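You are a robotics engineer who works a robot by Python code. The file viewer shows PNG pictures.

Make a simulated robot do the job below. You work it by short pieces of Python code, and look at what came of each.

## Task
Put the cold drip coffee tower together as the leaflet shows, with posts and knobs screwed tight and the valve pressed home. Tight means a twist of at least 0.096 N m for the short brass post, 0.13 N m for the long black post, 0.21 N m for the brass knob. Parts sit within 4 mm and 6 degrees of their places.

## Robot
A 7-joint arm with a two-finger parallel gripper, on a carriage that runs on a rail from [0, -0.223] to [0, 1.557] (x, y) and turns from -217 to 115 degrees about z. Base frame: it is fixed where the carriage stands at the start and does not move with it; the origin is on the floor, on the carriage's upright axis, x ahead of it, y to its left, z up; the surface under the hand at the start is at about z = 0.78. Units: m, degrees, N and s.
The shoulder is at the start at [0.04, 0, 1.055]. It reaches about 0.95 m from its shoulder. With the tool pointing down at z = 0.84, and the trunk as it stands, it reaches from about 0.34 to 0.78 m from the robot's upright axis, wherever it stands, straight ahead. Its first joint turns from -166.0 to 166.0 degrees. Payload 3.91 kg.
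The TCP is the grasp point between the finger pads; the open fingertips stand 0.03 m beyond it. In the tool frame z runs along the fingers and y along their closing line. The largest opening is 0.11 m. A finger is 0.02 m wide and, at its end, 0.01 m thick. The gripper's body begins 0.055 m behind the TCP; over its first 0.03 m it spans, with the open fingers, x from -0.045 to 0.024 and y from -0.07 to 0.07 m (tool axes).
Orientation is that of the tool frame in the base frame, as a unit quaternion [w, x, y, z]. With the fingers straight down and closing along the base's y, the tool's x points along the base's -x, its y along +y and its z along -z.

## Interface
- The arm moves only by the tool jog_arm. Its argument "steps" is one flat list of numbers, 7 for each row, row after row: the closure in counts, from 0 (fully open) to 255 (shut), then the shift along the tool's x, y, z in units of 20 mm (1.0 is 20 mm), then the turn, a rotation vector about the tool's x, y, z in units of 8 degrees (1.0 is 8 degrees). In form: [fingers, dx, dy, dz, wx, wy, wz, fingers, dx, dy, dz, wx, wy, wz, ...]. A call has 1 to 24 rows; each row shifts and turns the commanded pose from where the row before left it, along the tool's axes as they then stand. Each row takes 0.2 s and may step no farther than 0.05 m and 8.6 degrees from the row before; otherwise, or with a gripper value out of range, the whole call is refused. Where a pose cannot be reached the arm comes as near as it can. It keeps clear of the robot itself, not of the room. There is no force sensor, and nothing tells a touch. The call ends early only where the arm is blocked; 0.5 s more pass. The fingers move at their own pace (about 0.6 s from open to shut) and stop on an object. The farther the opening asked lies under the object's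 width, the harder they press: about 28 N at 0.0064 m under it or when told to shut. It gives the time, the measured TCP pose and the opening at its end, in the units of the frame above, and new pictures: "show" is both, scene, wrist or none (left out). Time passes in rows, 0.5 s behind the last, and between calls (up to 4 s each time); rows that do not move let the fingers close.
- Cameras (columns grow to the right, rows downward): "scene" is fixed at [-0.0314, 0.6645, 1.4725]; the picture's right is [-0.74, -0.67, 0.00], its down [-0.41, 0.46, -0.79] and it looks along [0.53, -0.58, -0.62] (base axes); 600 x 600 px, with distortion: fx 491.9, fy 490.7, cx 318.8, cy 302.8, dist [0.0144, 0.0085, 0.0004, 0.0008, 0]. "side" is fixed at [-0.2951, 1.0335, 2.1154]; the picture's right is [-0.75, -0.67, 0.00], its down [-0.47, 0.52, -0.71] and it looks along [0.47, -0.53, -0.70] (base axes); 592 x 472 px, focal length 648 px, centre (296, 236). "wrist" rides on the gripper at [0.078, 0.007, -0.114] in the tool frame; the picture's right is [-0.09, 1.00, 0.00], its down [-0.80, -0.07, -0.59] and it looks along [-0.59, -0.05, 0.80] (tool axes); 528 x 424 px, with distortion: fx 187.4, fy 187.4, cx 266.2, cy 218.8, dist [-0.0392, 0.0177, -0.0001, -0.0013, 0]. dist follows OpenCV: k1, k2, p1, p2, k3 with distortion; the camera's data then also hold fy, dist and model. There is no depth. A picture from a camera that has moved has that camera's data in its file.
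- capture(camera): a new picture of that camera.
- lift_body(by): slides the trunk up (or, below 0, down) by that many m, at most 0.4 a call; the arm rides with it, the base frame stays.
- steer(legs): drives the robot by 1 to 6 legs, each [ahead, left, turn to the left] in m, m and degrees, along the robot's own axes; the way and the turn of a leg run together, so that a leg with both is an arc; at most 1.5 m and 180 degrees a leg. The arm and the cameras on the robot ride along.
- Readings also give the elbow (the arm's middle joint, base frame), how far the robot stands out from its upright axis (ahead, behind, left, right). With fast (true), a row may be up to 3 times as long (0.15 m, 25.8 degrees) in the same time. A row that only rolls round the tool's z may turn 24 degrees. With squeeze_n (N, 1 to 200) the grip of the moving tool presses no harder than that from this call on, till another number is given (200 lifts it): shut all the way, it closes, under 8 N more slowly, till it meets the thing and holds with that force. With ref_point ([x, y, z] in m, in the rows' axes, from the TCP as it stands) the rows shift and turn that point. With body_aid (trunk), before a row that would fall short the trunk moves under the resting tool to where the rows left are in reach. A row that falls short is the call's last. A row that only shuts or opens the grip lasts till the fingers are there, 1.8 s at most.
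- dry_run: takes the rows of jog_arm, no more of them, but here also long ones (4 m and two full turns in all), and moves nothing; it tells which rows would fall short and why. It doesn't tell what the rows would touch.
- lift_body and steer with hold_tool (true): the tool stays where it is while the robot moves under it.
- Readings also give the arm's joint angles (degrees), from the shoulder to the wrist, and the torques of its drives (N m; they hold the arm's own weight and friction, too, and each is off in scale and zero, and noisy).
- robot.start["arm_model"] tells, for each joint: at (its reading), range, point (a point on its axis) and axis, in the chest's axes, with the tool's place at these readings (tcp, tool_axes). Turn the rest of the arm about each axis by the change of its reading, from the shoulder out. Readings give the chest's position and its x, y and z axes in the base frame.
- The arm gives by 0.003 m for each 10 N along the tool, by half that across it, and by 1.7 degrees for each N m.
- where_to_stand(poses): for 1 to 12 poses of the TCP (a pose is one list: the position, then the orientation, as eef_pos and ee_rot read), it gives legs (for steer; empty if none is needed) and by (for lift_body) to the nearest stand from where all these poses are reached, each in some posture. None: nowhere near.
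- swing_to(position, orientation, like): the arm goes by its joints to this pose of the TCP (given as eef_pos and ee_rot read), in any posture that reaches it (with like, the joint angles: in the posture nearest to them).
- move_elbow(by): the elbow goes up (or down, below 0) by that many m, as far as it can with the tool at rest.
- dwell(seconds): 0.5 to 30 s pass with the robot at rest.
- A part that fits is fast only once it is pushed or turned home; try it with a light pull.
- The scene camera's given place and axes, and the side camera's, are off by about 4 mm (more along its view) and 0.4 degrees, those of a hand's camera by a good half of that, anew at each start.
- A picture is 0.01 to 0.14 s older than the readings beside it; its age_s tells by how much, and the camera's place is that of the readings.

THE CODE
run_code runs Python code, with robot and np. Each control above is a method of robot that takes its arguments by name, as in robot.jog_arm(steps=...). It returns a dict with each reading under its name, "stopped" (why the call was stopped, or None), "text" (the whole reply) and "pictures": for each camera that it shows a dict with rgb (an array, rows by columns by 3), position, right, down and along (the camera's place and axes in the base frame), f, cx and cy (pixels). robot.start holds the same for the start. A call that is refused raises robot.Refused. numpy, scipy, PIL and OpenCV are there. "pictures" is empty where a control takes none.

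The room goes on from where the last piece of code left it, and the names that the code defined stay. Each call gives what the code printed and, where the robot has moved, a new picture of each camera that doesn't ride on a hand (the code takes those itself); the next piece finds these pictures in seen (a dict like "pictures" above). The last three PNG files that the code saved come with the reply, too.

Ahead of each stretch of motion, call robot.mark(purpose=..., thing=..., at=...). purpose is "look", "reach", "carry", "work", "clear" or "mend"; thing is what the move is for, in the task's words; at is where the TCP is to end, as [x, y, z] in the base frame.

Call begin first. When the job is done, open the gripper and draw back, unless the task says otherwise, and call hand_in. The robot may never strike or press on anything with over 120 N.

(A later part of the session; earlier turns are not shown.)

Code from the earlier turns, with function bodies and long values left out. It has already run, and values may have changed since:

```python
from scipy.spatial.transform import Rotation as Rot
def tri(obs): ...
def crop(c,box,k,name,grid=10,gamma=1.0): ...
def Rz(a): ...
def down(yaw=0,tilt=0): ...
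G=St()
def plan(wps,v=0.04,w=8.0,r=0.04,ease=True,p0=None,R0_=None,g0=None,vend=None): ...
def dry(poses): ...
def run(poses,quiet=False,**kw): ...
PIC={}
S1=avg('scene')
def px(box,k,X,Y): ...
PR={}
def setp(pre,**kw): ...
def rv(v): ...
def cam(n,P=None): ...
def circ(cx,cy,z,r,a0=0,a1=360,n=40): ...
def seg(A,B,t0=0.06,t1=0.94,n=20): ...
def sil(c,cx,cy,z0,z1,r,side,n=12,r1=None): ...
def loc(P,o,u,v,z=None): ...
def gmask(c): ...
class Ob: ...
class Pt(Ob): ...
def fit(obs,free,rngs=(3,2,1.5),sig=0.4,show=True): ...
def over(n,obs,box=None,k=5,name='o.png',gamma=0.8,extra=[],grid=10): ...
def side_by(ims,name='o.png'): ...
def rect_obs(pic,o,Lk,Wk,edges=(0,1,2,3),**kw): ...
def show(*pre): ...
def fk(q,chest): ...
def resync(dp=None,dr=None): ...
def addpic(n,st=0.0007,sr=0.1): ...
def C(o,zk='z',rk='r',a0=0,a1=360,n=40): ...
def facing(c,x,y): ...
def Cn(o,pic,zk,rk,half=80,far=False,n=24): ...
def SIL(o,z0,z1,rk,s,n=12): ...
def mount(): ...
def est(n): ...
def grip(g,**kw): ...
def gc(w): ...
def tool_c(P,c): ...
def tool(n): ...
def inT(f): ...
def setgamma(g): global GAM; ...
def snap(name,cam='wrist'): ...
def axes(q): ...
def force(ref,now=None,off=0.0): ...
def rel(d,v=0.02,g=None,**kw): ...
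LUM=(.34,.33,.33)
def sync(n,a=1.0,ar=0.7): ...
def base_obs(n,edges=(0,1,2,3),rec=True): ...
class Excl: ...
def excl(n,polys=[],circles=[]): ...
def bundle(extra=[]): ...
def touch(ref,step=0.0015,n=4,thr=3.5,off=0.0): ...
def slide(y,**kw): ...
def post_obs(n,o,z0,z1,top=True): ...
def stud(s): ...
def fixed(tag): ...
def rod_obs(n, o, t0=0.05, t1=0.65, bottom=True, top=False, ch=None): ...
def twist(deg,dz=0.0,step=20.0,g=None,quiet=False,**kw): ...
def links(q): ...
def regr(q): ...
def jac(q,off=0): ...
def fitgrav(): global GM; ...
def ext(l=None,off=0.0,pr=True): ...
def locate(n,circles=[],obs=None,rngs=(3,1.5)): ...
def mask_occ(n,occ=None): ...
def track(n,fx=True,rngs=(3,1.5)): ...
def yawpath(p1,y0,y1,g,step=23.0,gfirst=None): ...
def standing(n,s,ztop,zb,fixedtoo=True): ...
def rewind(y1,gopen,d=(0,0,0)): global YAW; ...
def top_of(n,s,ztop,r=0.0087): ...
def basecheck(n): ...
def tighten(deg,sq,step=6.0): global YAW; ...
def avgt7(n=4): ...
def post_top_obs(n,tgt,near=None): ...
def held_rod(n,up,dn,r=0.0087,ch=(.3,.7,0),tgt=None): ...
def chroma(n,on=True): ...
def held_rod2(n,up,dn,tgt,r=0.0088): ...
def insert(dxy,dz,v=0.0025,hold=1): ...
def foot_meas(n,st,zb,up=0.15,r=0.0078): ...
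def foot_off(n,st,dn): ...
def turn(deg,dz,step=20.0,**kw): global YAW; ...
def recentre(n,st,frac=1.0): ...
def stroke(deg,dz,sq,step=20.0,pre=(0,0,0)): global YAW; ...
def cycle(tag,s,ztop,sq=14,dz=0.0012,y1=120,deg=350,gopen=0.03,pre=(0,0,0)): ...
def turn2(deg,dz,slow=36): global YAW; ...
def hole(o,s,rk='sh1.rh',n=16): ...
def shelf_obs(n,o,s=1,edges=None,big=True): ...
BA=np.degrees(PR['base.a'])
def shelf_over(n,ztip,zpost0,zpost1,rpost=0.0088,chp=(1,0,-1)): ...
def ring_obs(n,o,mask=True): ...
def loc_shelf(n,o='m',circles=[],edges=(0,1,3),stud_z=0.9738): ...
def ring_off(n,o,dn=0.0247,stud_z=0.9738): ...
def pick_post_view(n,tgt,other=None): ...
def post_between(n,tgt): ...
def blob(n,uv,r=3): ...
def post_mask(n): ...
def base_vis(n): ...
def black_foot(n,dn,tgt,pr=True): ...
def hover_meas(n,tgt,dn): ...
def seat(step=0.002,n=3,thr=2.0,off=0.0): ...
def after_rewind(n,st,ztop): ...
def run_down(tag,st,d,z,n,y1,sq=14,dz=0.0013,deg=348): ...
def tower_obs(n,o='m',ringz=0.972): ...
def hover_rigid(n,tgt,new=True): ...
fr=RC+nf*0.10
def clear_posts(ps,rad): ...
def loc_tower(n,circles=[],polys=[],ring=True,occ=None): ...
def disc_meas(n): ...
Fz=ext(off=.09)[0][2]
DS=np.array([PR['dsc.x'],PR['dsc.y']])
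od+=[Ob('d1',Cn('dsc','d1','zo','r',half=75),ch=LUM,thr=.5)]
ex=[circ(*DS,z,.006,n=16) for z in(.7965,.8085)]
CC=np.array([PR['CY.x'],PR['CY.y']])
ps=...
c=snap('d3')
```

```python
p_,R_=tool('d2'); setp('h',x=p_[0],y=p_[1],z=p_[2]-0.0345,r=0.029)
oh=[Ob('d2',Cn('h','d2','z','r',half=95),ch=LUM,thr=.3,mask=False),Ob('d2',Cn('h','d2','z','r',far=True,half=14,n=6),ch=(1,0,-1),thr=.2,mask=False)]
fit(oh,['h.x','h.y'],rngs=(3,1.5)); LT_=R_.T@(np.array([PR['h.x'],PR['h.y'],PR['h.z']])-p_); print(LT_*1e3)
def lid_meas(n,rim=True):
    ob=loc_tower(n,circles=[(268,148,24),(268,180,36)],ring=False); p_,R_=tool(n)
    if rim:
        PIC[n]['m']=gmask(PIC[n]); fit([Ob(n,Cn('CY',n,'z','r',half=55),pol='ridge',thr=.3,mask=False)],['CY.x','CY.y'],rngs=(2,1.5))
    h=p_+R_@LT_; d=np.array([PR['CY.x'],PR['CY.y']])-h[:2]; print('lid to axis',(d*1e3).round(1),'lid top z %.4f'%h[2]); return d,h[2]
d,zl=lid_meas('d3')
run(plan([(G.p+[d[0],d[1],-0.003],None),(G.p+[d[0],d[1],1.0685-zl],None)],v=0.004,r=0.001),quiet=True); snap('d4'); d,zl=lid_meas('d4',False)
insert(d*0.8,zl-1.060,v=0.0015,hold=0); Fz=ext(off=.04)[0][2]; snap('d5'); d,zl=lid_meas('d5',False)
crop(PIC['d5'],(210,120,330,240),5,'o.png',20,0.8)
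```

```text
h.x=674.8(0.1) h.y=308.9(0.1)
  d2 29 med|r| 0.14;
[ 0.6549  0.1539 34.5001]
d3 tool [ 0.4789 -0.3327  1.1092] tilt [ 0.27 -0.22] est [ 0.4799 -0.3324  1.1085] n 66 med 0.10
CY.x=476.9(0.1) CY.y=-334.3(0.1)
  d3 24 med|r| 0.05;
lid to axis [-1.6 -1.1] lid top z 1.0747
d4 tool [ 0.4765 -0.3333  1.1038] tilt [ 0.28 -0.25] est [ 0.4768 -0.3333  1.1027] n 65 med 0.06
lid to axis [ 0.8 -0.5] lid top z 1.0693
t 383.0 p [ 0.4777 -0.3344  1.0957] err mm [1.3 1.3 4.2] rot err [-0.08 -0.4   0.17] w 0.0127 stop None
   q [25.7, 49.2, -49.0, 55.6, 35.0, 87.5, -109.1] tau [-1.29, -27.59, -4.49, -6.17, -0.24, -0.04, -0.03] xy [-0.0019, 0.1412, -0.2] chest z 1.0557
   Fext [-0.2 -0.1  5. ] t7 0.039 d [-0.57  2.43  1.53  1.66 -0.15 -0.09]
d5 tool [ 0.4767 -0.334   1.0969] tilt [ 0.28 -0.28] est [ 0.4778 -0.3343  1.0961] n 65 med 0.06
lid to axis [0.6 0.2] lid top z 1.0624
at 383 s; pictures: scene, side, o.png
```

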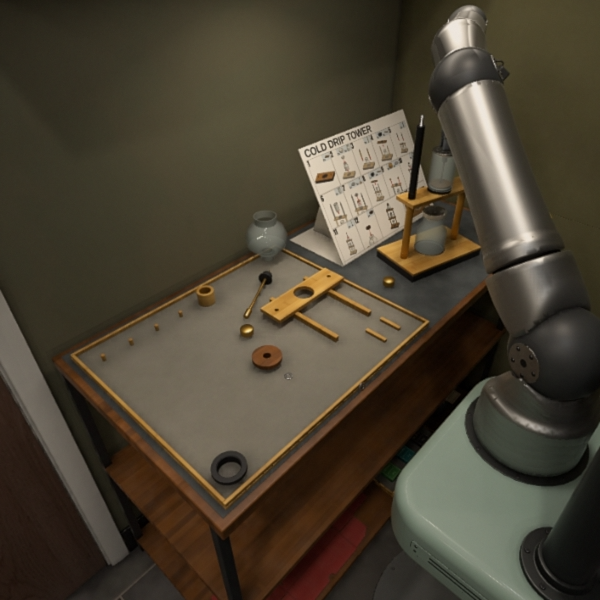

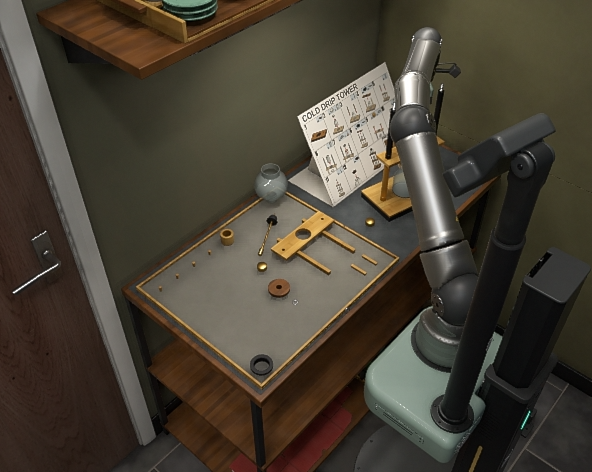

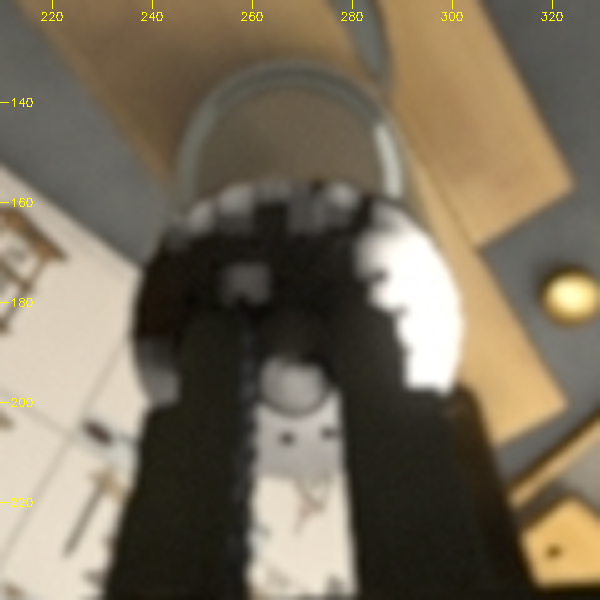

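```python
robot.mark(purpose='clear',thing='perforated lid',at=[CC[0],CC[1],1.14])
grip(gc(0.026),quiet=True); resync((0.8,1.2,2.5),(-0.1,-0.3,0.1))
SH=np.array([PR['sh2.x'],PR['sh2.y']])
ps=plan([(G.p+[0,0,0.045],None),([fr[0]+.01,fr[1]+0.02,1.14],None,gc(0.035)),([0.44,0.0,1.08],down(70),gc(0.06))],v=0.047,r=0.018); print(clear_posts(ps,0.035)); run(ps,quiet=True)
robot.mark(purpose='reach',thing='top shelf',at=[SH[0],SH[1],0.8265])
slide(0.02)
run(plan([([SH[0]-.005,SH[1]-0.01,0.94],down(90),gc(0.074)),([SH[0],SH[1],0.868],down(90))],v=0.045,r=0.03))
c=snap('t1'); fixed('t1'); ob=shelf_obs('t1','sh2',s=-1); fit(ob,['t1#'],rngs=(5,3,1.5)); print(tool('t1')[0],est('t1')[0])
side_by([over('t1',ob,(0,0,400,250),3,None),crop(PIC['St1'],(400,95,490,205),7,None,10,0.8)])
```

```text
[np.float64(0.04), np.float64(0.041)]
t 388.1 p [ 0.4388 -0.1193  1.0799] err mm [0. 0. 0.] rot err [-0.29  0.22 -0.27] w 0.06 stop None
   q [-26.7, 12.1, -51.5, 110.9, 10.3, 62.0, -99.0] tau [-1.13, -13.17, -1.53, -9.1, -0.22, 0.06, -0.08] xy [0.0005, 0.0194, -0.6] chest z 1.053
t 391.1 p [0.5807 0.0262 0.8664] err mm [ 0.7 -1.3 -1.6] rot err [-0.32  0.32 -0.32] w 0.0748 stop None
   q [-22.5, 44.8, -29.9, 98.0, 29.0, 45.5, -111.1] tau [-0.95, -27.6, -4.51, -6.63, -0.18, 0.08, -0.05] xy [-0.0014, 0.021, -0.5] chest z 1.0556

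  t1 108 med|r| 0.07;
[0.5815 0.025  0.8671] [0.5806 0.0256 0.8665]
at 391 s; pictures: scene, side, o.png
```

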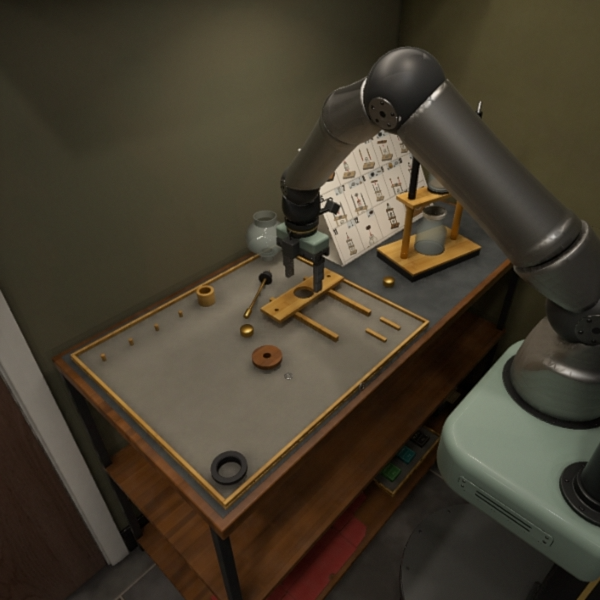

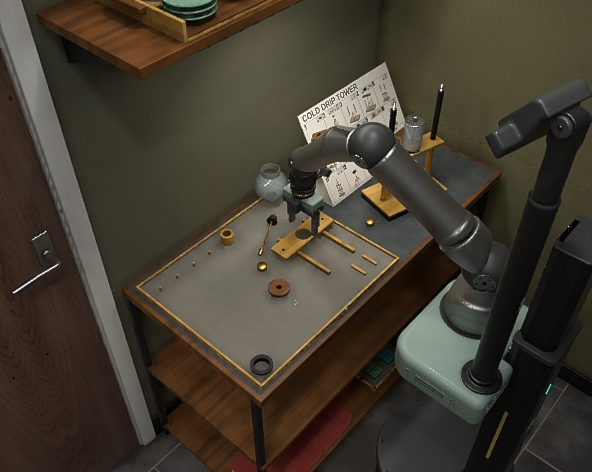

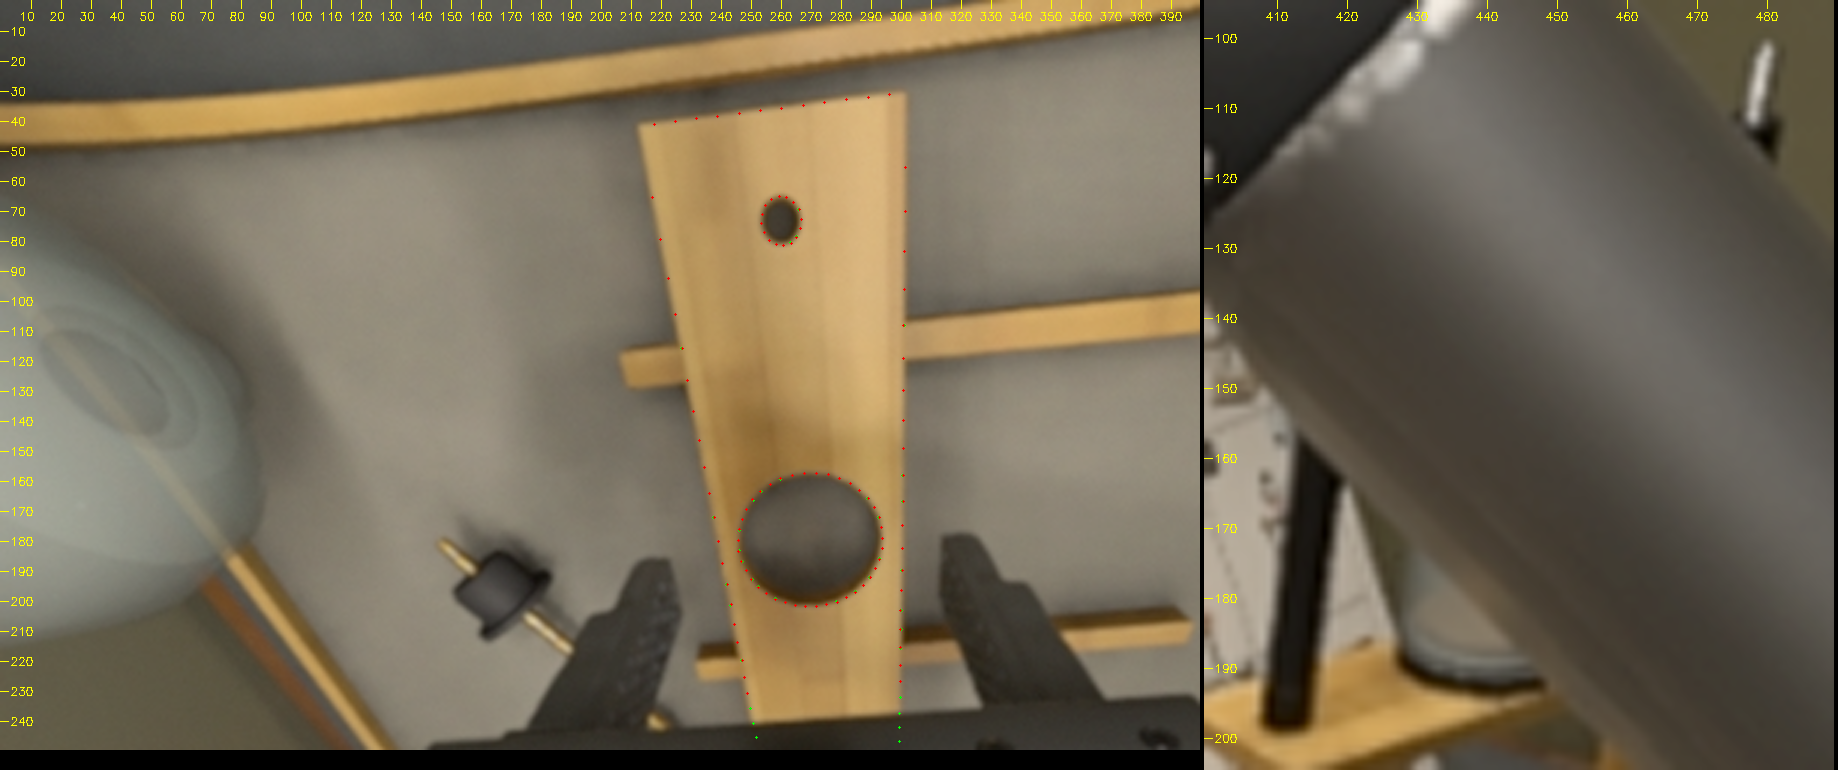

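```python
import inspect
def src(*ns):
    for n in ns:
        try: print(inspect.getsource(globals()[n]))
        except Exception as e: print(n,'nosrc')
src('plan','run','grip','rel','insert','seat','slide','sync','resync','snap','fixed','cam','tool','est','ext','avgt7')
```

```text
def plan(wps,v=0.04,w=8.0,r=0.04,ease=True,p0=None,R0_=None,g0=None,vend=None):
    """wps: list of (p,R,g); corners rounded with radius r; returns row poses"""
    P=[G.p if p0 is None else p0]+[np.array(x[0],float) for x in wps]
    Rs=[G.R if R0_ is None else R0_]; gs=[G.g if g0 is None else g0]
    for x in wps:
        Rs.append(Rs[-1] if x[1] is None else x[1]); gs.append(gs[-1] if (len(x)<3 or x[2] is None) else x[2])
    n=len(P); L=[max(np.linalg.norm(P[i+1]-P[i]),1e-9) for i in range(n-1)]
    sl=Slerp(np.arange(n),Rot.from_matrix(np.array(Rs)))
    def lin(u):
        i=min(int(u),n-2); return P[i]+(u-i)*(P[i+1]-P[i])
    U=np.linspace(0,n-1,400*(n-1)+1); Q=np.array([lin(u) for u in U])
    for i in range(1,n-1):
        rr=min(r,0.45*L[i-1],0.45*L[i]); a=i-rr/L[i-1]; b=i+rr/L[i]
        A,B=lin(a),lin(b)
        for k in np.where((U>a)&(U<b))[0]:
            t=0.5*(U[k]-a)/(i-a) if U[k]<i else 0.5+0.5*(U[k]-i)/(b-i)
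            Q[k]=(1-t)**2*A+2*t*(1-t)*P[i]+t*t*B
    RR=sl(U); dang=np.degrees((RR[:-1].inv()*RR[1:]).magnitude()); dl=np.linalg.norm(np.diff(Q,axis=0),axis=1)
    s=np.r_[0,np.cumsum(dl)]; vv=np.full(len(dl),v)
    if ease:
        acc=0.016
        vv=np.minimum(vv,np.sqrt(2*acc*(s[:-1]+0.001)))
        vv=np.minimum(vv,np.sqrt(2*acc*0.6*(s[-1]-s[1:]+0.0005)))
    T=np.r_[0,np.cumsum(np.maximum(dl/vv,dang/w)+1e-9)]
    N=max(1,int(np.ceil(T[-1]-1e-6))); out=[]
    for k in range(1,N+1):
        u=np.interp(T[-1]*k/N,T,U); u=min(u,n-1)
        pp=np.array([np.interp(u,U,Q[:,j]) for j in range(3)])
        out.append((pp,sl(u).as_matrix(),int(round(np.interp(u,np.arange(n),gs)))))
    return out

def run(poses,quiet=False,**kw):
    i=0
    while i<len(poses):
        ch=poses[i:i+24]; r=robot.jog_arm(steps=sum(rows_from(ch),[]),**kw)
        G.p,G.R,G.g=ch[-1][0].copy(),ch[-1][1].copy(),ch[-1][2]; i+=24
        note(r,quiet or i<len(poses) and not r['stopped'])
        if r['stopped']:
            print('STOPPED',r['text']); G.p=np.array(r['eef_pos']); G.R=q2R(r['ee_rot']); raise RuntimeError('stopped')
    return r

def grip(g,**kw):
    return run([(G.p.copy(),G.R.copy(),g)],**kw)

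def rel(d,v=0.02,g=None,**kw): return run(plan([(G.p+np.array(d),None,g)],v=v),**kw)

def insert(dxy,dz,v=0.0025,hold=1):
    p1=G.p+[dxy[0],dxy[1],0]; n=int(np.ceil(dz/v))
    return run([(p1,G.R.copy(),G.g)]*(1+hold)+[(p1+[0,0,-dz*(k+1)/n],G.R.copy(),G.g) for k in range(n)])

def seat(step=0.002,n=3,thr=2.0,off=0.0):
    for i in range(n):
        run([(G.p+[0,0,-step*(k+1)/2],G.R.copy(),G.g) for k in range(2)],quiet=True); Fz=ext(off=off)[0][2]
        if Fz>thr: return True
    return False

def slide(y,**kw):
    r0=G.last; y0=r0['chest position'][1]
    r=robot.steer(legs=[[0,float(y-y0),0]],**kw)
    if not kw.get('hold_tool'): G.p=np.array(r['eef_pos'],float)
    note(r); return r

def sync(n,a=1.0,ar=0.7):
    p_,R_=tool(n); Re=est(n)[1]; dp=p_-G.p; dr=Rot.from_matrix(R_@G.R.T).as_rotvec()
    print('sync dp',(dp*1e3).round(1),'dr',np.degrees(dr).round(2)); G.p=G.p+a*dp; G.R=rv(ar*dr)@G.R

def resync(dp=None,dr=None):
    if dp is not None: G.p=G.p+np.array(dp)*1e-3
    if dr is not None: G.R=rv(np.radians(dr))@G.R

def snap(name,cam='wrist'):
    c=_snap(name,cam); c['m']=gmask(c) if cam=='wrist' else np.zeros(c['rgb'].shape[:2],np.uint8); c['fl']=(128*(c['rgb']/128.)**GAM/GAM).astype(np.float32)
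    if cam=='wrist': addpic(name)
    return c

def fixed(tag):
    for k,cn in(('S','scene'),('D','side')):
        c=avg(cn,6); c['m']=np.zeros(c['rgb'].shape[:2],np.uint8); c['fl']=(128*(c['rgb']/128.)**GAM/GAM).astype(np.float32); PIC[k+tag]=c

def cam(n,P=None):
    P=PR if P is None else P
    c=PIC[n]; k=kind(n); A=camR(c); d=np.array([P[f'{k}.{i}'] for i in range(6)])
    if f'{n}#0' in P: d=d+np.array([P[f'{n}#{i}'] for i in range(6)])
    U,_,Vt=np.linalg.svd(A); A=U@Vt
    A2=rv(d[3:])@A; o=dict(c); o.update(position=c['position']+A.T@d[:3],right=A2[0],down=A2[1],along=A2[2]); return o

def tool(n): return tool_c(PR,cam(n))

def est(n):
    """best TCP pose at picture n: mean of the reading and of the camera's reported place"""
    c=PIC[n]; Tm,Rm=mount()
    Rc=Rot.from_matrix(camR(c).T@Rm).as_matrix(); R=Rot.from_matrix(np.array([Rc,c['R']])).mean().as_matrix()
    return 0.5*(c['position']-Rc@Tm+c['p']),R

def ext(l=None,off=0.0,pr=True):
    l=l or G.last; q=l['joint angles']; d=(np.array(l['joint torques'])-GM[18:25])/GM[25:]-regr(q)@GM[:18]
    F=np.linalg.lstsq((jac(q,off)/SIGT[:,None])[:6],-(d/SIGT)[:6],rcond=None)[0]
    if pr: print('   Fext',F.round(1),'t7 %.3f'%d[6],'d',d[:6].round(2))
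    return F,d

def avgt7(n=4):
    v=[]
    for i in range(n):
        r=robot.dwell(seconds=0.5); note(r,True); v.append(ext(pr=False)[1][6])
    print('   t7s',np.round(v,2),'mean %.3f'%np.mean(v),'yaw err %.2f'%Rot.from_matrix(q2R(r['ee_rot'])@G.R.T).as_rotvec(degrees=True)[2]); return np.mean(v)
at 391 s; pictures: none, as the robot has not moved
```

```python
sync('t1')
SH=np.array([PR['sh2.x'],PR['sh2.y'],0.8265])
robot.mark(purpose='reach',thing='top shelf',at=SH.tolist())
run(plan([(np.r_[SH[:2],0.850],down(90),gc(0.07)),(SH,down(90),gc(0.07))],v=0.02,r=0.01)); ext()
snap('t2')
p_,R_=est('t2'); print(p_)
ob=shelf_obs('t2','sh2',s=-1)+shelf_obs('t2','sh2',s=1)[3:4]
fit(ob,['t2#'],rngs=(4,2,1.5)); print(tool('t2')[0],Rot.from_matrix(tool('t2')[1]@down(90).T).as_rotvec(degrees=True))
over('t2',ob,box=(0,0,528,424),k=2,name='o.png')
```

```text
sync dp [ 1.5 -2.5 -0.9] dr [-0.39  0.27 -0.33]
t 392.4 p [0.5781 0.0279 0.8254] err mm [-1.9  0.4 -1.1] rot err [ 0.08  0.08 -0.32] w 0.0696 stop None
   q [-20.5, 48.1, -26.7, 98.8, 31.0, 40.6, -112.5] tau [-0.38, -27.37, -3.55, -6.79, 0.0, 0.05, -0.12] xy [-0.0014, 0.021, -0.5] chest z 1.0556
   Fext [-0.8 -0.7  1.2] t7 -0.051 d [ 0.34  0.59  0.63 -0.49  0.07 -0.01]
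[0.5781 0.0279 0.8256]

  t2 93 med|r| 0.13;
[0.579  0.0278 0.827 ] [-0.022  -0.1727 -0.3221]
at 392 s; pictures: scene, side, o.png
```

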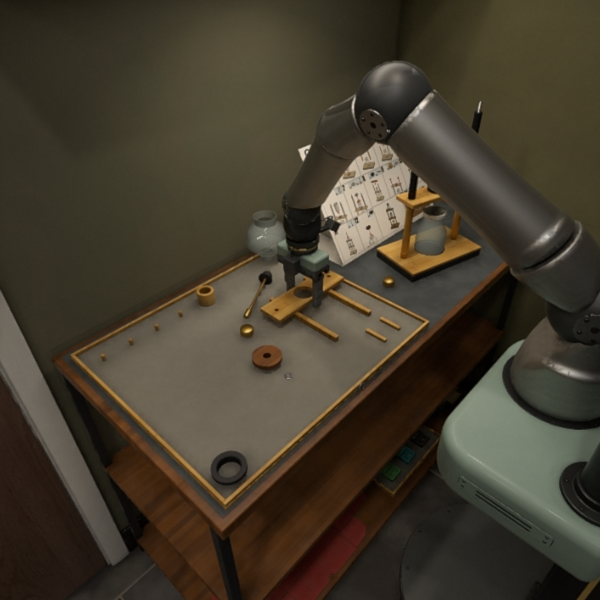

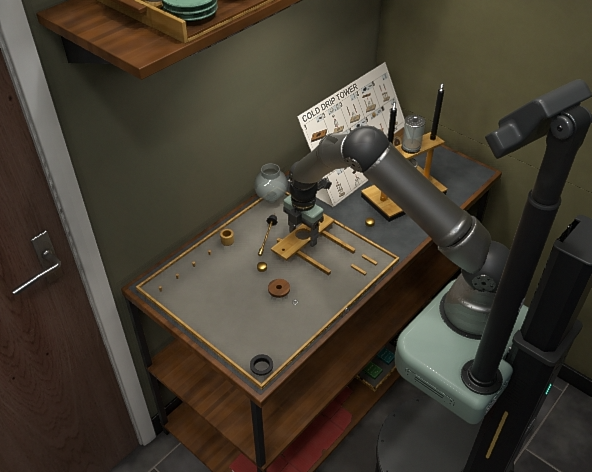

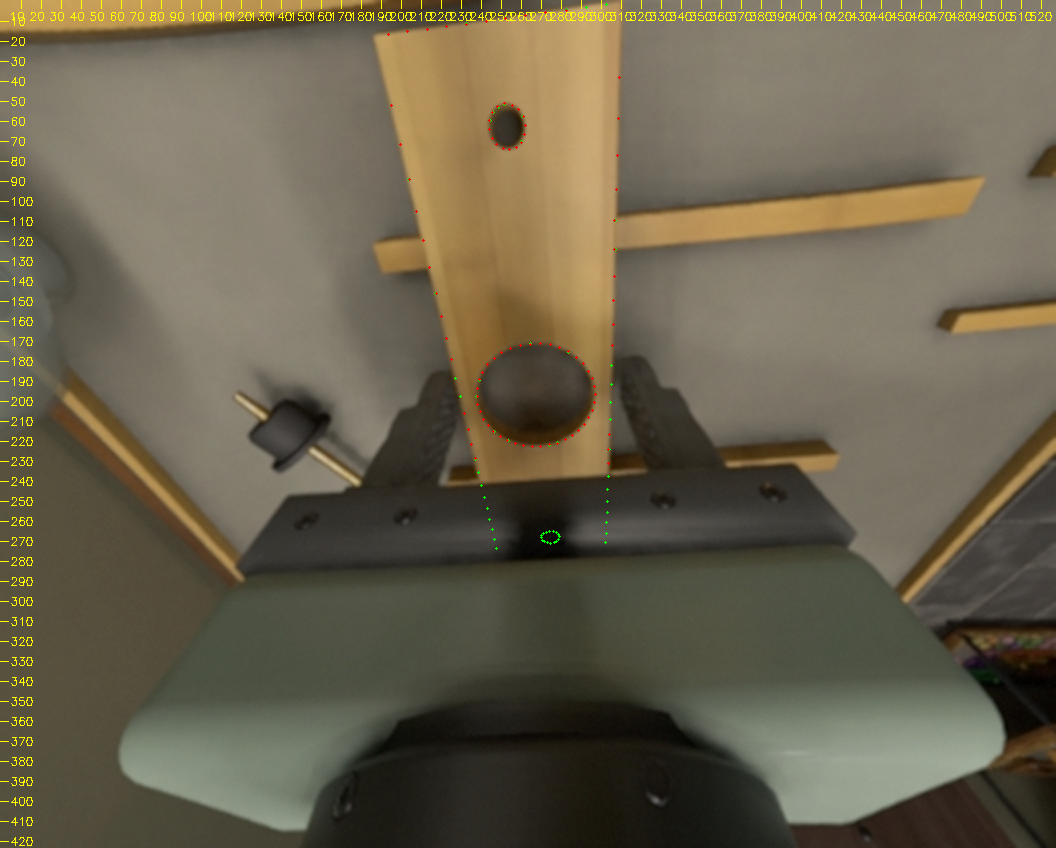

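```python
grip(255,squeeze_n=24); ext(); snap('t3')
ob=shelf_obs('t3','sh2',s=-1)
p_,R_=tool('t2')
# in-hand pose of the board
PR.update({f't3#{i}':0. for i in range(6)})
pt,Rt=tool('t3'); setp('hs',x=pt[0],y=pt[1],z=pt[2]-0.016,a=0.)
oh=shelf_obs('t3','hs',s=-1); fit(oh,['hs.'],rngs=(4,2,1.5))
INH=Rt.T@(loc(PR,'hs',0,0)-pt); INH_F=Rt.T@(loc(PR,'hs',0,-.085)-pt); print('in hand',INH,INH_F)
TC=np.array([PR['base.x'],PR['base.y']]); print(BA)
H=np.r_[TC,1.184]
ps=plan([([0.578,0.02,0.90],down(90),255),([0.53,-0.06,1.20],down(84),255),(np.r_[TC,1.205],down(90+BA),255),(H,down(90+BA),255)],v=0.04,r=0.07)
for p_,_,_ in ps: print(p_.round(3),end=' ')
dry(ps)
```

```text
t 392.9 p [0.5782 0.0279 0.8255] err mm [-1.8  0.4 -1. ] rot err [ 0.08  0.08 -0.32] w 0.0595 stop None
   q [-20.5, 48.2, -26.7, 98.8, 31.0, 40.6, -112.5] tau [-1.26, -27.48, -4.09, -6.32, -0.21, 0.2, -0.05] xy [-0.0014, 0.021, -0.5] chest z 1.0556
   Fext [ 0.4 -0.2  0.3] t7 0.019 d [-0.54  0.5   0.11 -0.02 -0.14  0.14]
hs.x=578.4(0.1) hs.y=27.0(0.0) hs.z=810.3(0.1) hs.a=-0.9(1.1)
  t3 84 med|r| 0.12;
in hand [-0.0001  0.      0.0159] [ 0.0849 -0.0003  0.0159]
-15.379125600460355
[0.58  0.026 0.839] [0.579 0.023 0.867] [0.576 0.018 0.905] [0.571 0.009 0.942] [ 0.565 -0.001  0.979] [ 0.559 -0.011  1.016] [ 0.554 -0.021  1.053] [ 0.548 -0.031  1.09 ] [ 0.542 -0.041  1.127] [ 0.535 -0.054  1.163] [ 0.527 -0.081  1.189] [ 0.519 -0.117  1.2  ] [ 0.512 -0.155  1.202] [ 0.505 -0.193  1.202] [ 0.498 -0.231  1.203] [ 0.491 -0.269  1.204] [ 0.484 -0.303  1.204] [ 0.48  -0.328  1.205] [ 0.478 -0.334  1.191] [ 0.478 -0.334  1.184] DRY 20 every row is in reach
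at 393 s; pictures: scene, side
```

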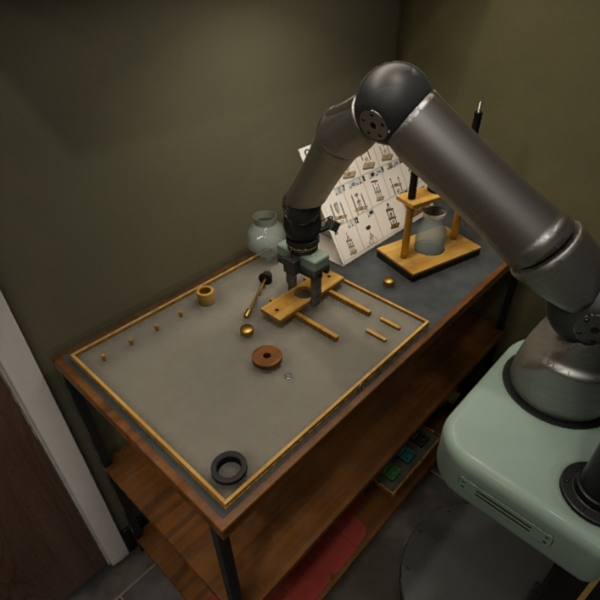

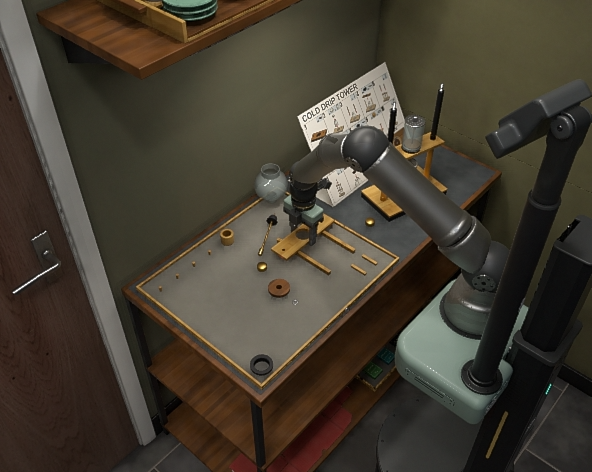

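```python
robot.mark(purpose='carry',thing='top shelf',at=[TC[0],TC[1],1.156])
run(ps); ext(); snap('t4'); fixed('t4')
pt,Rt=tool('t4'); print(pt)
setp('hs',x=pt[0],y=pt[1],z=pt[2]-0.016,a=PR['base.a'])
oh=shelf_obs('t4','hs',s=-1); fit(oh,['hs.'],rngs=(4,2,1.5))
print('in hand',Rt.T@(loc(PR,'hs',0,0)-pt),Rt.T@(loc(PR,'hs',0,-.085)-pt))
sF=stud(-1); sN=stud(1)
over('t4',oh,box=(130,0,400,260),k=4,extra=[circ(sF[0],sF[1],1.152,.003,n=12),circ(sN[0],sN[1],1.152,.003,n=12),circ(sN[0],sN[1],1.13,.0087,n=12),circ(sN[0],sN[1],0.964,.0087,n=12)],name='o.png')
```

```text
t 397.4 p [ 0.4771 -0.333   1.1832] err mm [-1.2  1.1 -0.8] rot err [0.25 0.05 0.1 ] w 0.0591 stop None
   q [11.4, 32.0, -46.4, 68.3, 22.7, 88.7, -128.6] tau [-1.48, -25.11, -4.43, -8.93, -0.26, 0.0, -0.08] xy [-0.0014, 0.021, -0.5] chest z 1.0555
   Fext [ 0.2 -0.1 -1.4] t7 -0.011 d [-0.76 -1.13 -0.02 -0.22 -0.19 -0.06]
[ 0.4774 -0.3345  1.1838]
hs.x=477.5(0.1) hs.y=-334.1(0.0) hs.z=1168.0(0.1) hs.a=-263.3(1.2)
  t4 76 med|r| 0.12;
in hand [-0.0004 -0.      0.0158] [ 0.0846 -0.0003  0.0156]
at 397 s; pictures: scene, side, o.png
```

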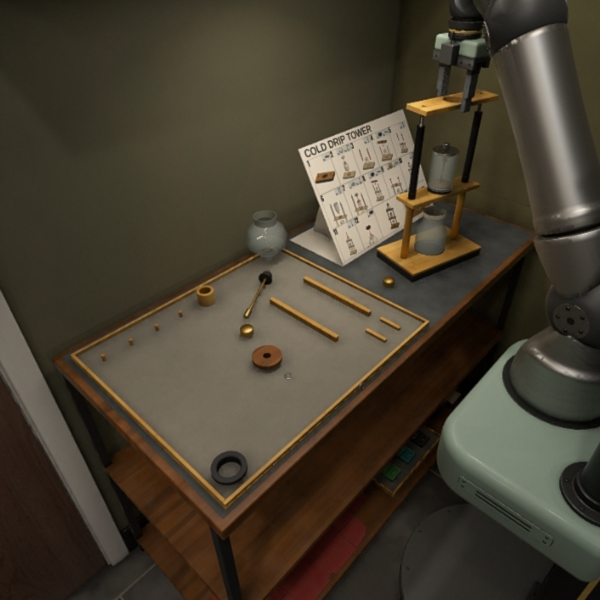

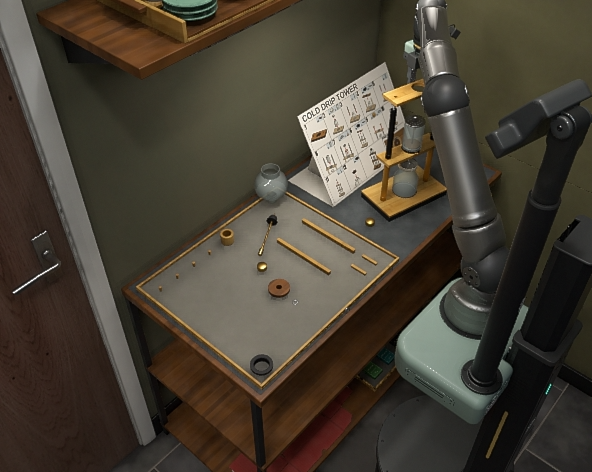

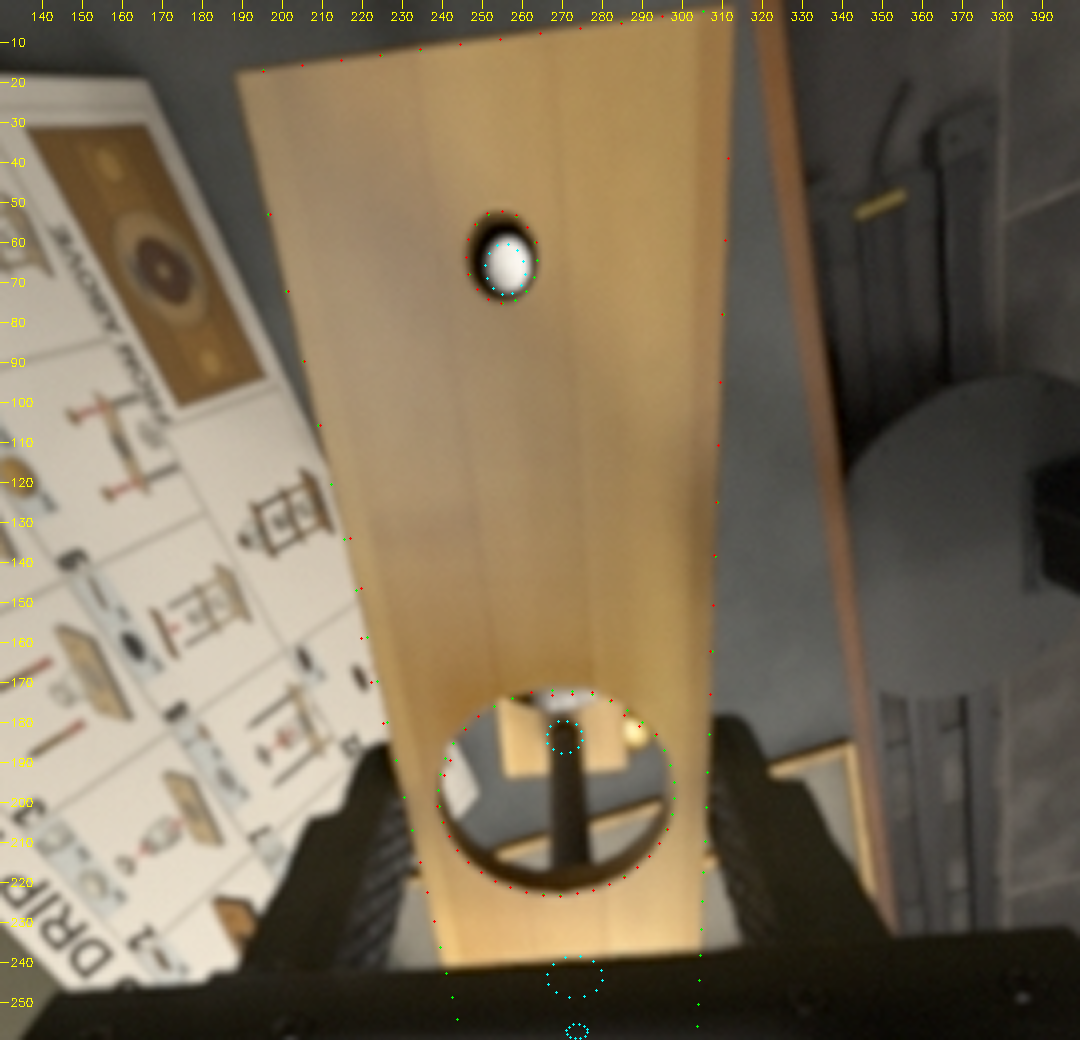

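```python
n='t4'; setp('st',r=0.003)
ost=[Ob(n,lambda P,c:circ(sF[0],sF[1],1.152,P['st.r'],n=16),ch=LUM,thr=3,mask=False)]
ost+=[Ob(n,lambda P,c,s=s:sil(c,sN[0],sN[1],0.995,1.035,0.0087,s,10),ch=LUM,thr=2,mask=False) for s in(-1,1)]
fit(oh+ost,[n+'#','hs.','st.r'],rngs=(3,2,1.5))
dN=sN[:2]-loc(PR,'hs',0,.085)[:2]; dF=sF[:2]-loc(PR,'hs',0,-.085)[:2]
print('near',(dN*1e3).round(1),'far',(dF*1e3).round(1),'dyaw %.2f'%np.degrees(PR['base.a']-PR['hs.a']),'tool',tool(n)[0],np.degrees(tool(n)[1][:2,2]))
a=over(n,oh+ost,box=(230,40,310,230),k=5,name=None)
ex=[circ(*sN[:2],1.152,.003,n=8),circ(*sF[:2],1.152,.003,n=8),circ(*sN[:2],1.130,.0087,n=12),circ(*sF[:2],1.130,.0087,n=12)]
b=over('St4',[],box=(395,70,515,150),k=7,extra=ex,name=None)
side_by([a,b])
```

```text
hs.x=478.3(0.1) hs.y=-333.9(0.1) hs.z=1168.0(0.7) hs.a=-263.1(1.7) st.r=2.8(0.1)
  t4 111 med|r| 0.10;
near [ 0.4 -0.3] far [-0.5 -0.1] dyaw -0.30 tool [ 0.4782 -0.3343  1.1838] [0.0221 0.1479]
at 397 s; pictures: o.png
```

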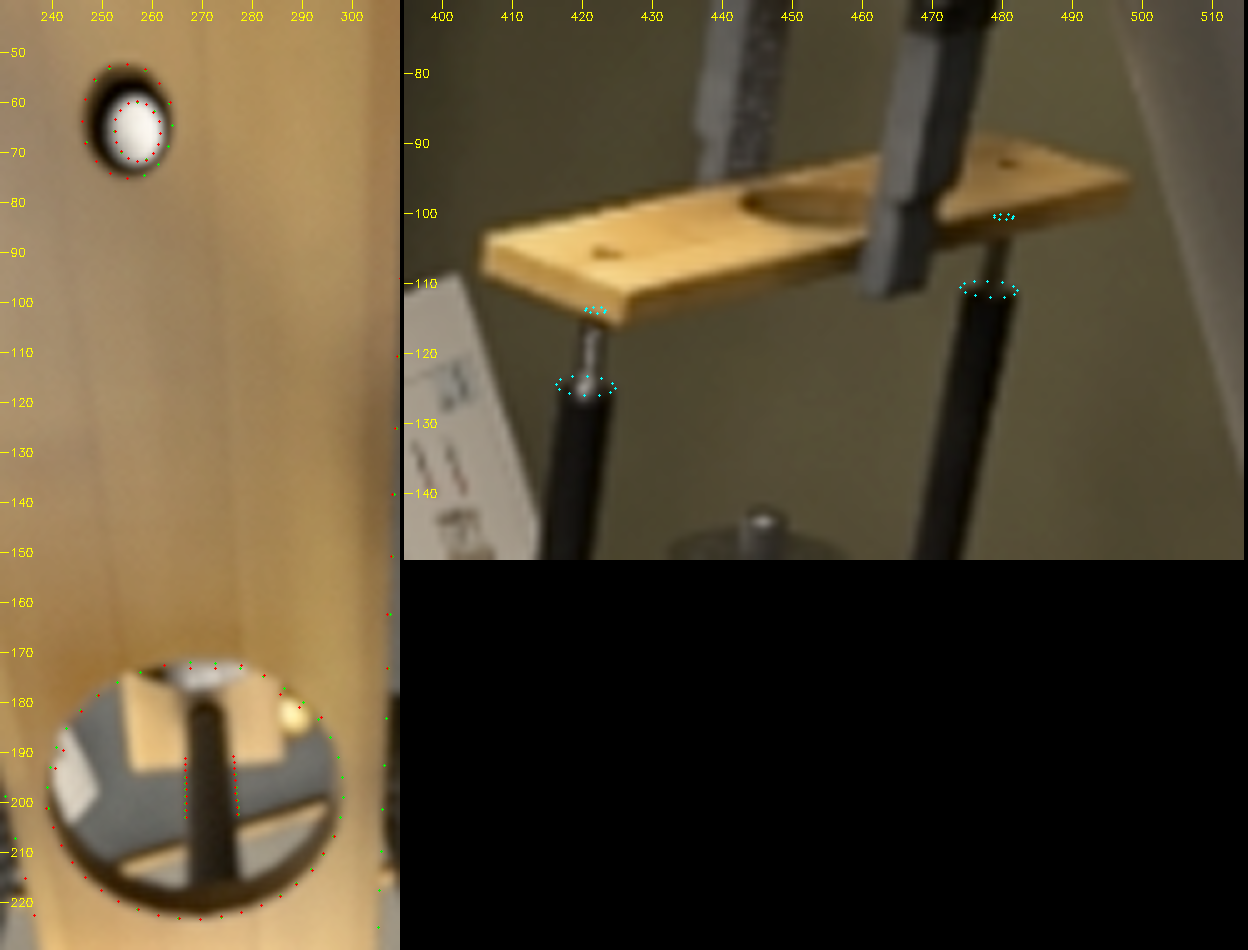

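```python
p1=G.p+[0,-0.0002,0]; R1=Rz(-0.3)@G.R
zs=[.001,.003,.005,.0065,.008,.0095,.011]
run([(p1-[0,0,z],R1,255) for z in zs]); F,_=ext()
if F[2]<3:
    insert((0,0),0.0145,v=0.003,hold=0); ext()
    print(seat(step=0.0016,n=3,thr=2.5))
snap('t5'); fixed('t5')
ex=[circ(*sN[:2],1.152,.003,n=8),circ(*sF[:2],1.152,.003,n=8),circ(*sN[:2],1.130,.0087,n=12),circ(*sF[:2],1.130,.0087,n=12)]
side_by([crop(PIC['t5'],(200,20,330,240),4,None),over('St5',[],box=(395,70,515,150),k=6,extra=ex,name=None)])
```

```text
t 399.2 p [ 0.4772 -0.3342  1.1707] err mm [-1.1  0.1 -2.3] rot err [ 0.25  0.05 -0.01] w 0.0591 stop None
   q [11.1, 32.0, -46.2, 70.3, 22.7, 86.8, -128.4] tau [-1.08, -25.46, -4.87, -8.86, -0.28, -0.09, -0.1] xy [-0.0014, 0.021, -0.5] chest z 1.0555
   Fext [ 0.4  0.5 -1.7] t7 -0.031 d [-0.36 -1.49 -0.4  -0.11 -0.21 -0.15]
t 400.7 p [ 0.4777 -0.3329  1.1568] err mm [-0.6  1.4 -1.7] rot err [ 0.16 -0.02 -0.01] w 0.0591 stop None
   q [9.9, 32.6, -47.5, 72.5, 23.6, 84.8, -129.2] tau [-0.21, -24.74, -4.66, -8.89, -0.07, 0.04, -0.09] xy [-0.0014, 0.021, -0.5] chest z 1.056
   Fext [ 0.1 -0.  -1. ] t7 -0.021 d [ 0.51 -0.87  0.06 -0.18  0.01 -0.02]
   Fext [-0.3 -0.8 -1.3] t7 0.029 d [ 0.41 -0.64  0.62 -0.64  0.09  0.13]
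   Fext [ 0.1 -0.5 -0.5] t7 0.039 d [-0.55 -0.33  0.49 -0.3  -0.22  0.06]
   Fext [ 0.3 -0.7  2. ] t7 0.009 d [0.8  1.15 0.68 0.51 0.07 0.24]
False
at 403 s; pictures: scene, side, o.png
```

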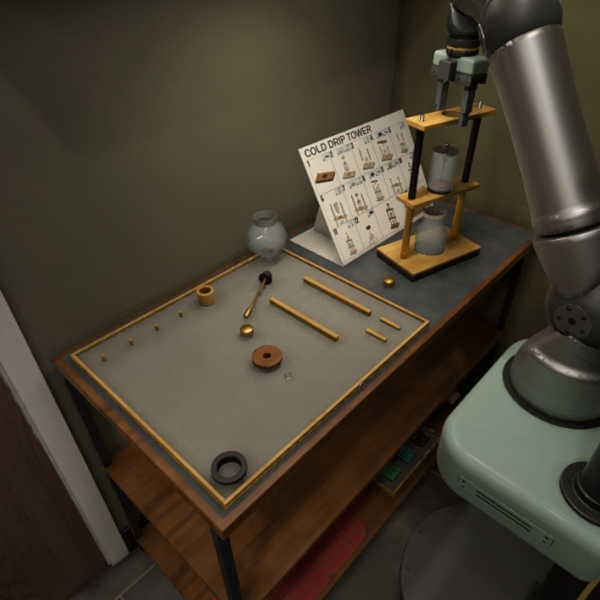

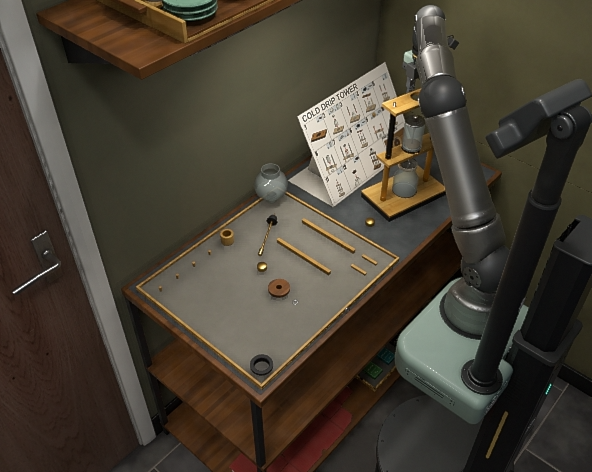

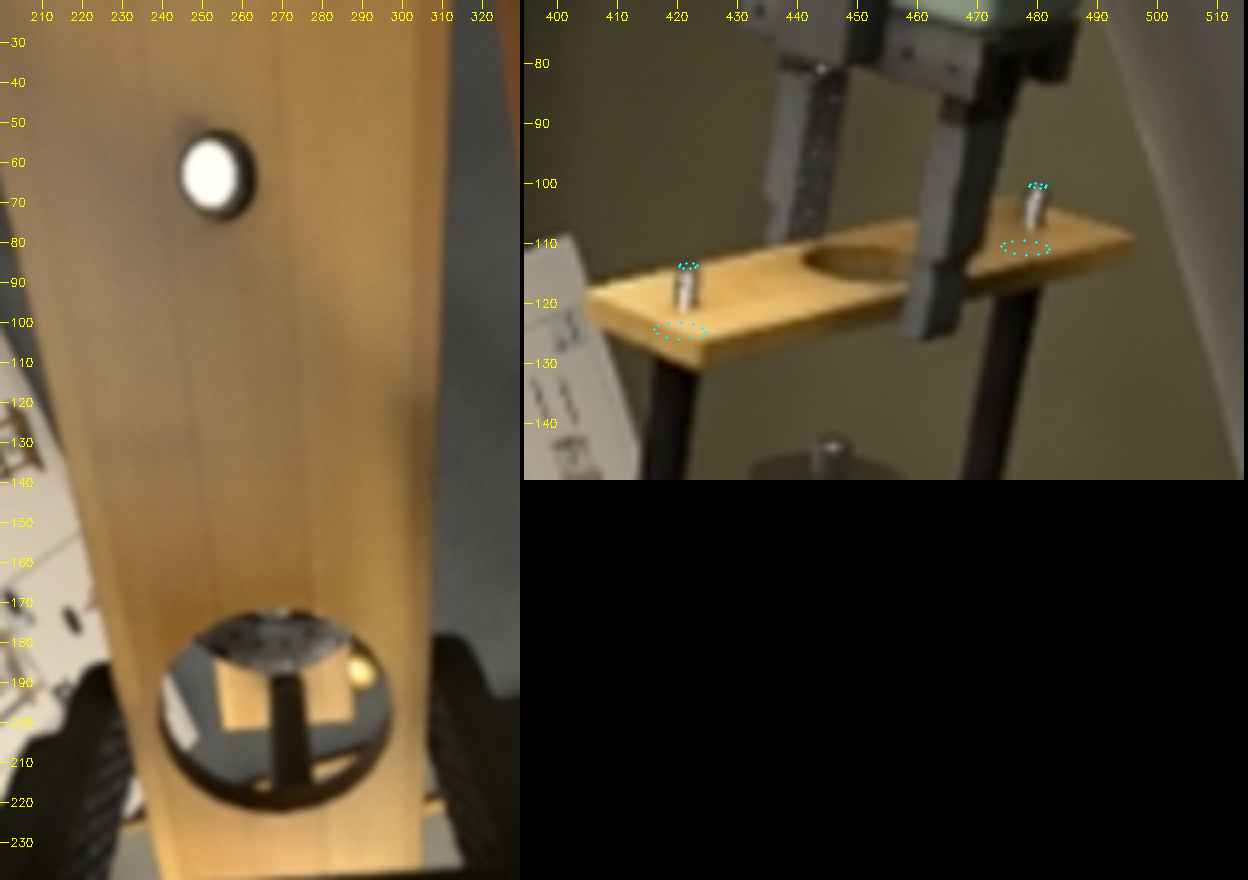

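```python
n='t5'; pt,Rt=tool(n); setp('hs',x=pt[0],y=pt[1],z=pt[2]-0.0155,a=PR['base.a'])
excl(n,circles=[(252,63,13)])
oh=shelf_obs(n,'hs',s=-1); 
ost=[Ob(n,lambda P,c,s=s:sil(c,sN[0],sN[1],0.995,1.035,0.0087,s,10),ch=LUM,thr=2,mask=False) for s in(-1,1)]+[Ob(n,lambda P,c:circ(sF[0],sF[1],1.152,0.003,n=16),ch=LUM,thr=3,mask=False)]
fit(oh+ost,[n+'#','hs.'],rngs=(3,2,1.5)); print(tool(n)[0])
setp('ts',x=PR['hs.x'],y=PR['hs.y'],z=PR['hs.z'],a=PR['hs.a'])
ob=rect_obs('St5','ts','sh1.L','sh1.W',ch=(1,0,-1),thr=1.5); mask=PIC['St5']['m']; excl('St5',polys=[[(432,60),(475,60),(472,128),(455,128),(452,112),(434,112)]])
keep=dict(PR); fit(ob,['ts.x','ts.y','ts.z'],rngs=(3,2)); PR.update(keep)
robot.mark(purpose='clear',thing='top shelf',at=[TC[0],TC[1],1.20])
grip(gc(0.072))
R2=np.array([PR['rg2.x'],PR['rg2.y'],0.865])
robot.mark(purpose='reach',thing='black ring',at=[R2[0],R2[1],0.8285])
ps=plan([(np.r_[G.p[:2],1.215],None,None),([0.455,-0.12,1.205],None,None),([0.385,0.33,0.98],down(70),gc(0.07)),(R2+[0,0,0.04],down(70),None),(R2,down(70),None)],v=0.048,r=0.06)
print(len(ps)); [print(p_.round(3),end=' ') for p_,_,_ in ps]; dry(ps)
```

```text
hs.x=477.6(0.1) hs.y=-334.4(0.1) hs.z=1139.4(0.7) hs.a=-272.6(1.8)
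  t5 101 med|r| 0.15;
[ 0.4775 -0.3346  1.1552]
ts.x=478.1(2.4) ts.y=-336.2(4.4) ts.z=1138.0(1.5)
  St5 49 med|r| 0.10;
t 403.4 p [ 0.4764 -0.3334  1.1527] err mm [-1.9  0.9 -1. ] rot err [ 0.02  0.16 -0.17] w 0.0722 stop None
   q [9.7, 32.5, -47.4, 73.3, 23.4, 84.1, -129.3] tau [-1.11, -23.97, -4.6, -8.52, -0.16, 0.06, -0.05] xy [-0.0014, 0.021, -0.5] chest z 1.0559
23
[ 0.478 -0.334  1.167] [ 0.478 -0.334  1.196] [ 0.474 -0.299  1.213] [ 0.469 -0.251  1.211] [ 0.464 -0.204  1.209] [ 0.459 -0.157  1.206] [ 0.453 -0.111  1.196] [ 0.447 -0.067  1.179] [ 0.44  -0.025  1.157] [0.434 0.017 1.136] [0.427 0.059 1.115] [0.421 0.102 1.094] [0.414 0.144 1.073] [0.407 0.186 1.052] [0.401 0.228 1.031] [0.394 0.27  1.01 ] [0.388 0.312 0.988] [0.38  0.351 0.962] [0.373 0.387 0.935] [0.367 0.415 0.913] [0.365 0.425 0.89 ] [0.365 0.425 0.873] [0.365 0.425 0.865] DRY 23 every row is in reach
at 403 s; pictures: scene, side
```

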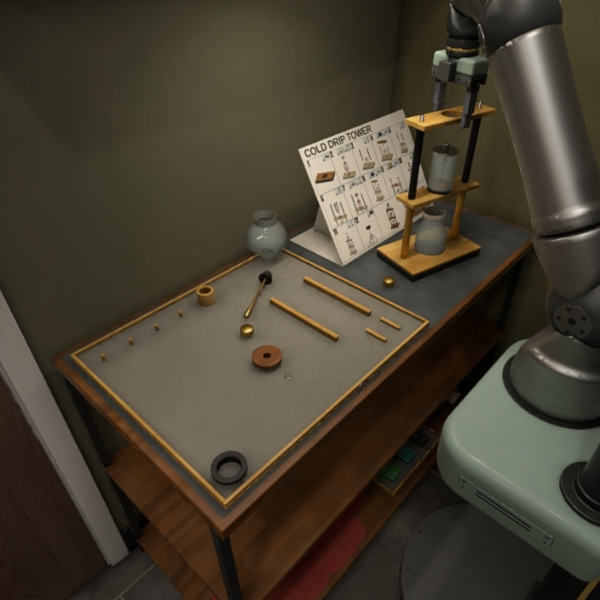

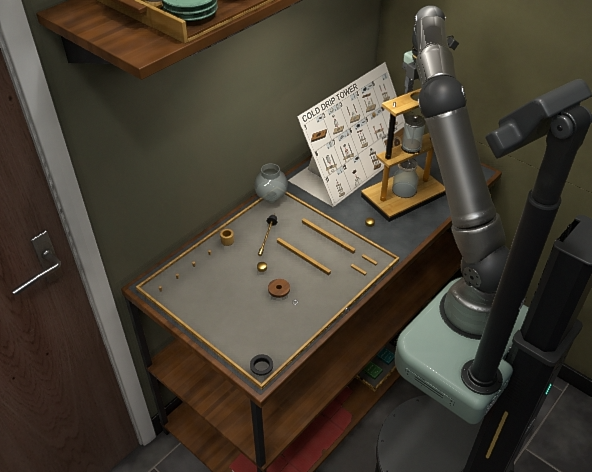

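```python
run(ps); snap('u1'); fixed('u1')
n='u1'; ob=ring_obs(n,'rg2'); keep={k:PR[k] for k in('rg2.x','rg2.y')}
fit(ob,['rg2.x','rg2.y'],rngs=(5,3,1.5)); print(tool(n)[0],keep)
over(n,ob,box=(160,60,380,240),k=4)
for m_ in('Su1','Du1'):
    pass
ob=[]
for m_ in('Su1','Du1'): ob+=rect_obs(m_,'ts','sh1.L','sh1.W',ch=(1,0,-1),thr=1.5)+[Ob(m_,lambda P,c:circ(P['ts.x'],P['ts.y'],P['ts.z'],.0235),ch=LUM,thr=2)]
k2=dict(PR); fit(ob,['ts.x','ts.y','ts.z','ts.a'],rngs=(3,2)); side_by([over('Su1',ob,k=6,name=None),over('Du1',ob,k=6,name=None)],'p.png'); PR.update(k2)
```

```text
t 408.5 p [0.3653 0.4247 0.8638] err mm [ 0.4 -0.5 -1.2] rot err [ 0.25  0.04 -0.04] w 0.0703 stop None
   q [-62.9, 39.6, -15.1, 103.2, 15.6, 39.2, -31.3] tau [-0.84, -25.43, -1.44, -6.82, 0.02, 0.01, -0.13] xy [-0.0014, 0.021, -0.5] chest z 1.0557
rg2.x=364.8(0.1) rg2.y=424.2(0.1)
  u1 31 med|r| 0.12;
[0.365  0.4237 0.8649] {'rg2.x': 0.3649035123516484, 'rg2.y': 0.4252335231586196}
ts.x=473.8(2.4) ts.y=-327.2(4.3) ts.z=1143.1(3.0) ts.a=-270.2(4.3)
  Du1 107 med|r| 0.10;  Su1 0 med|r| -1.00;
at 408 s; pictures: scene, side, o.png, p.png
```

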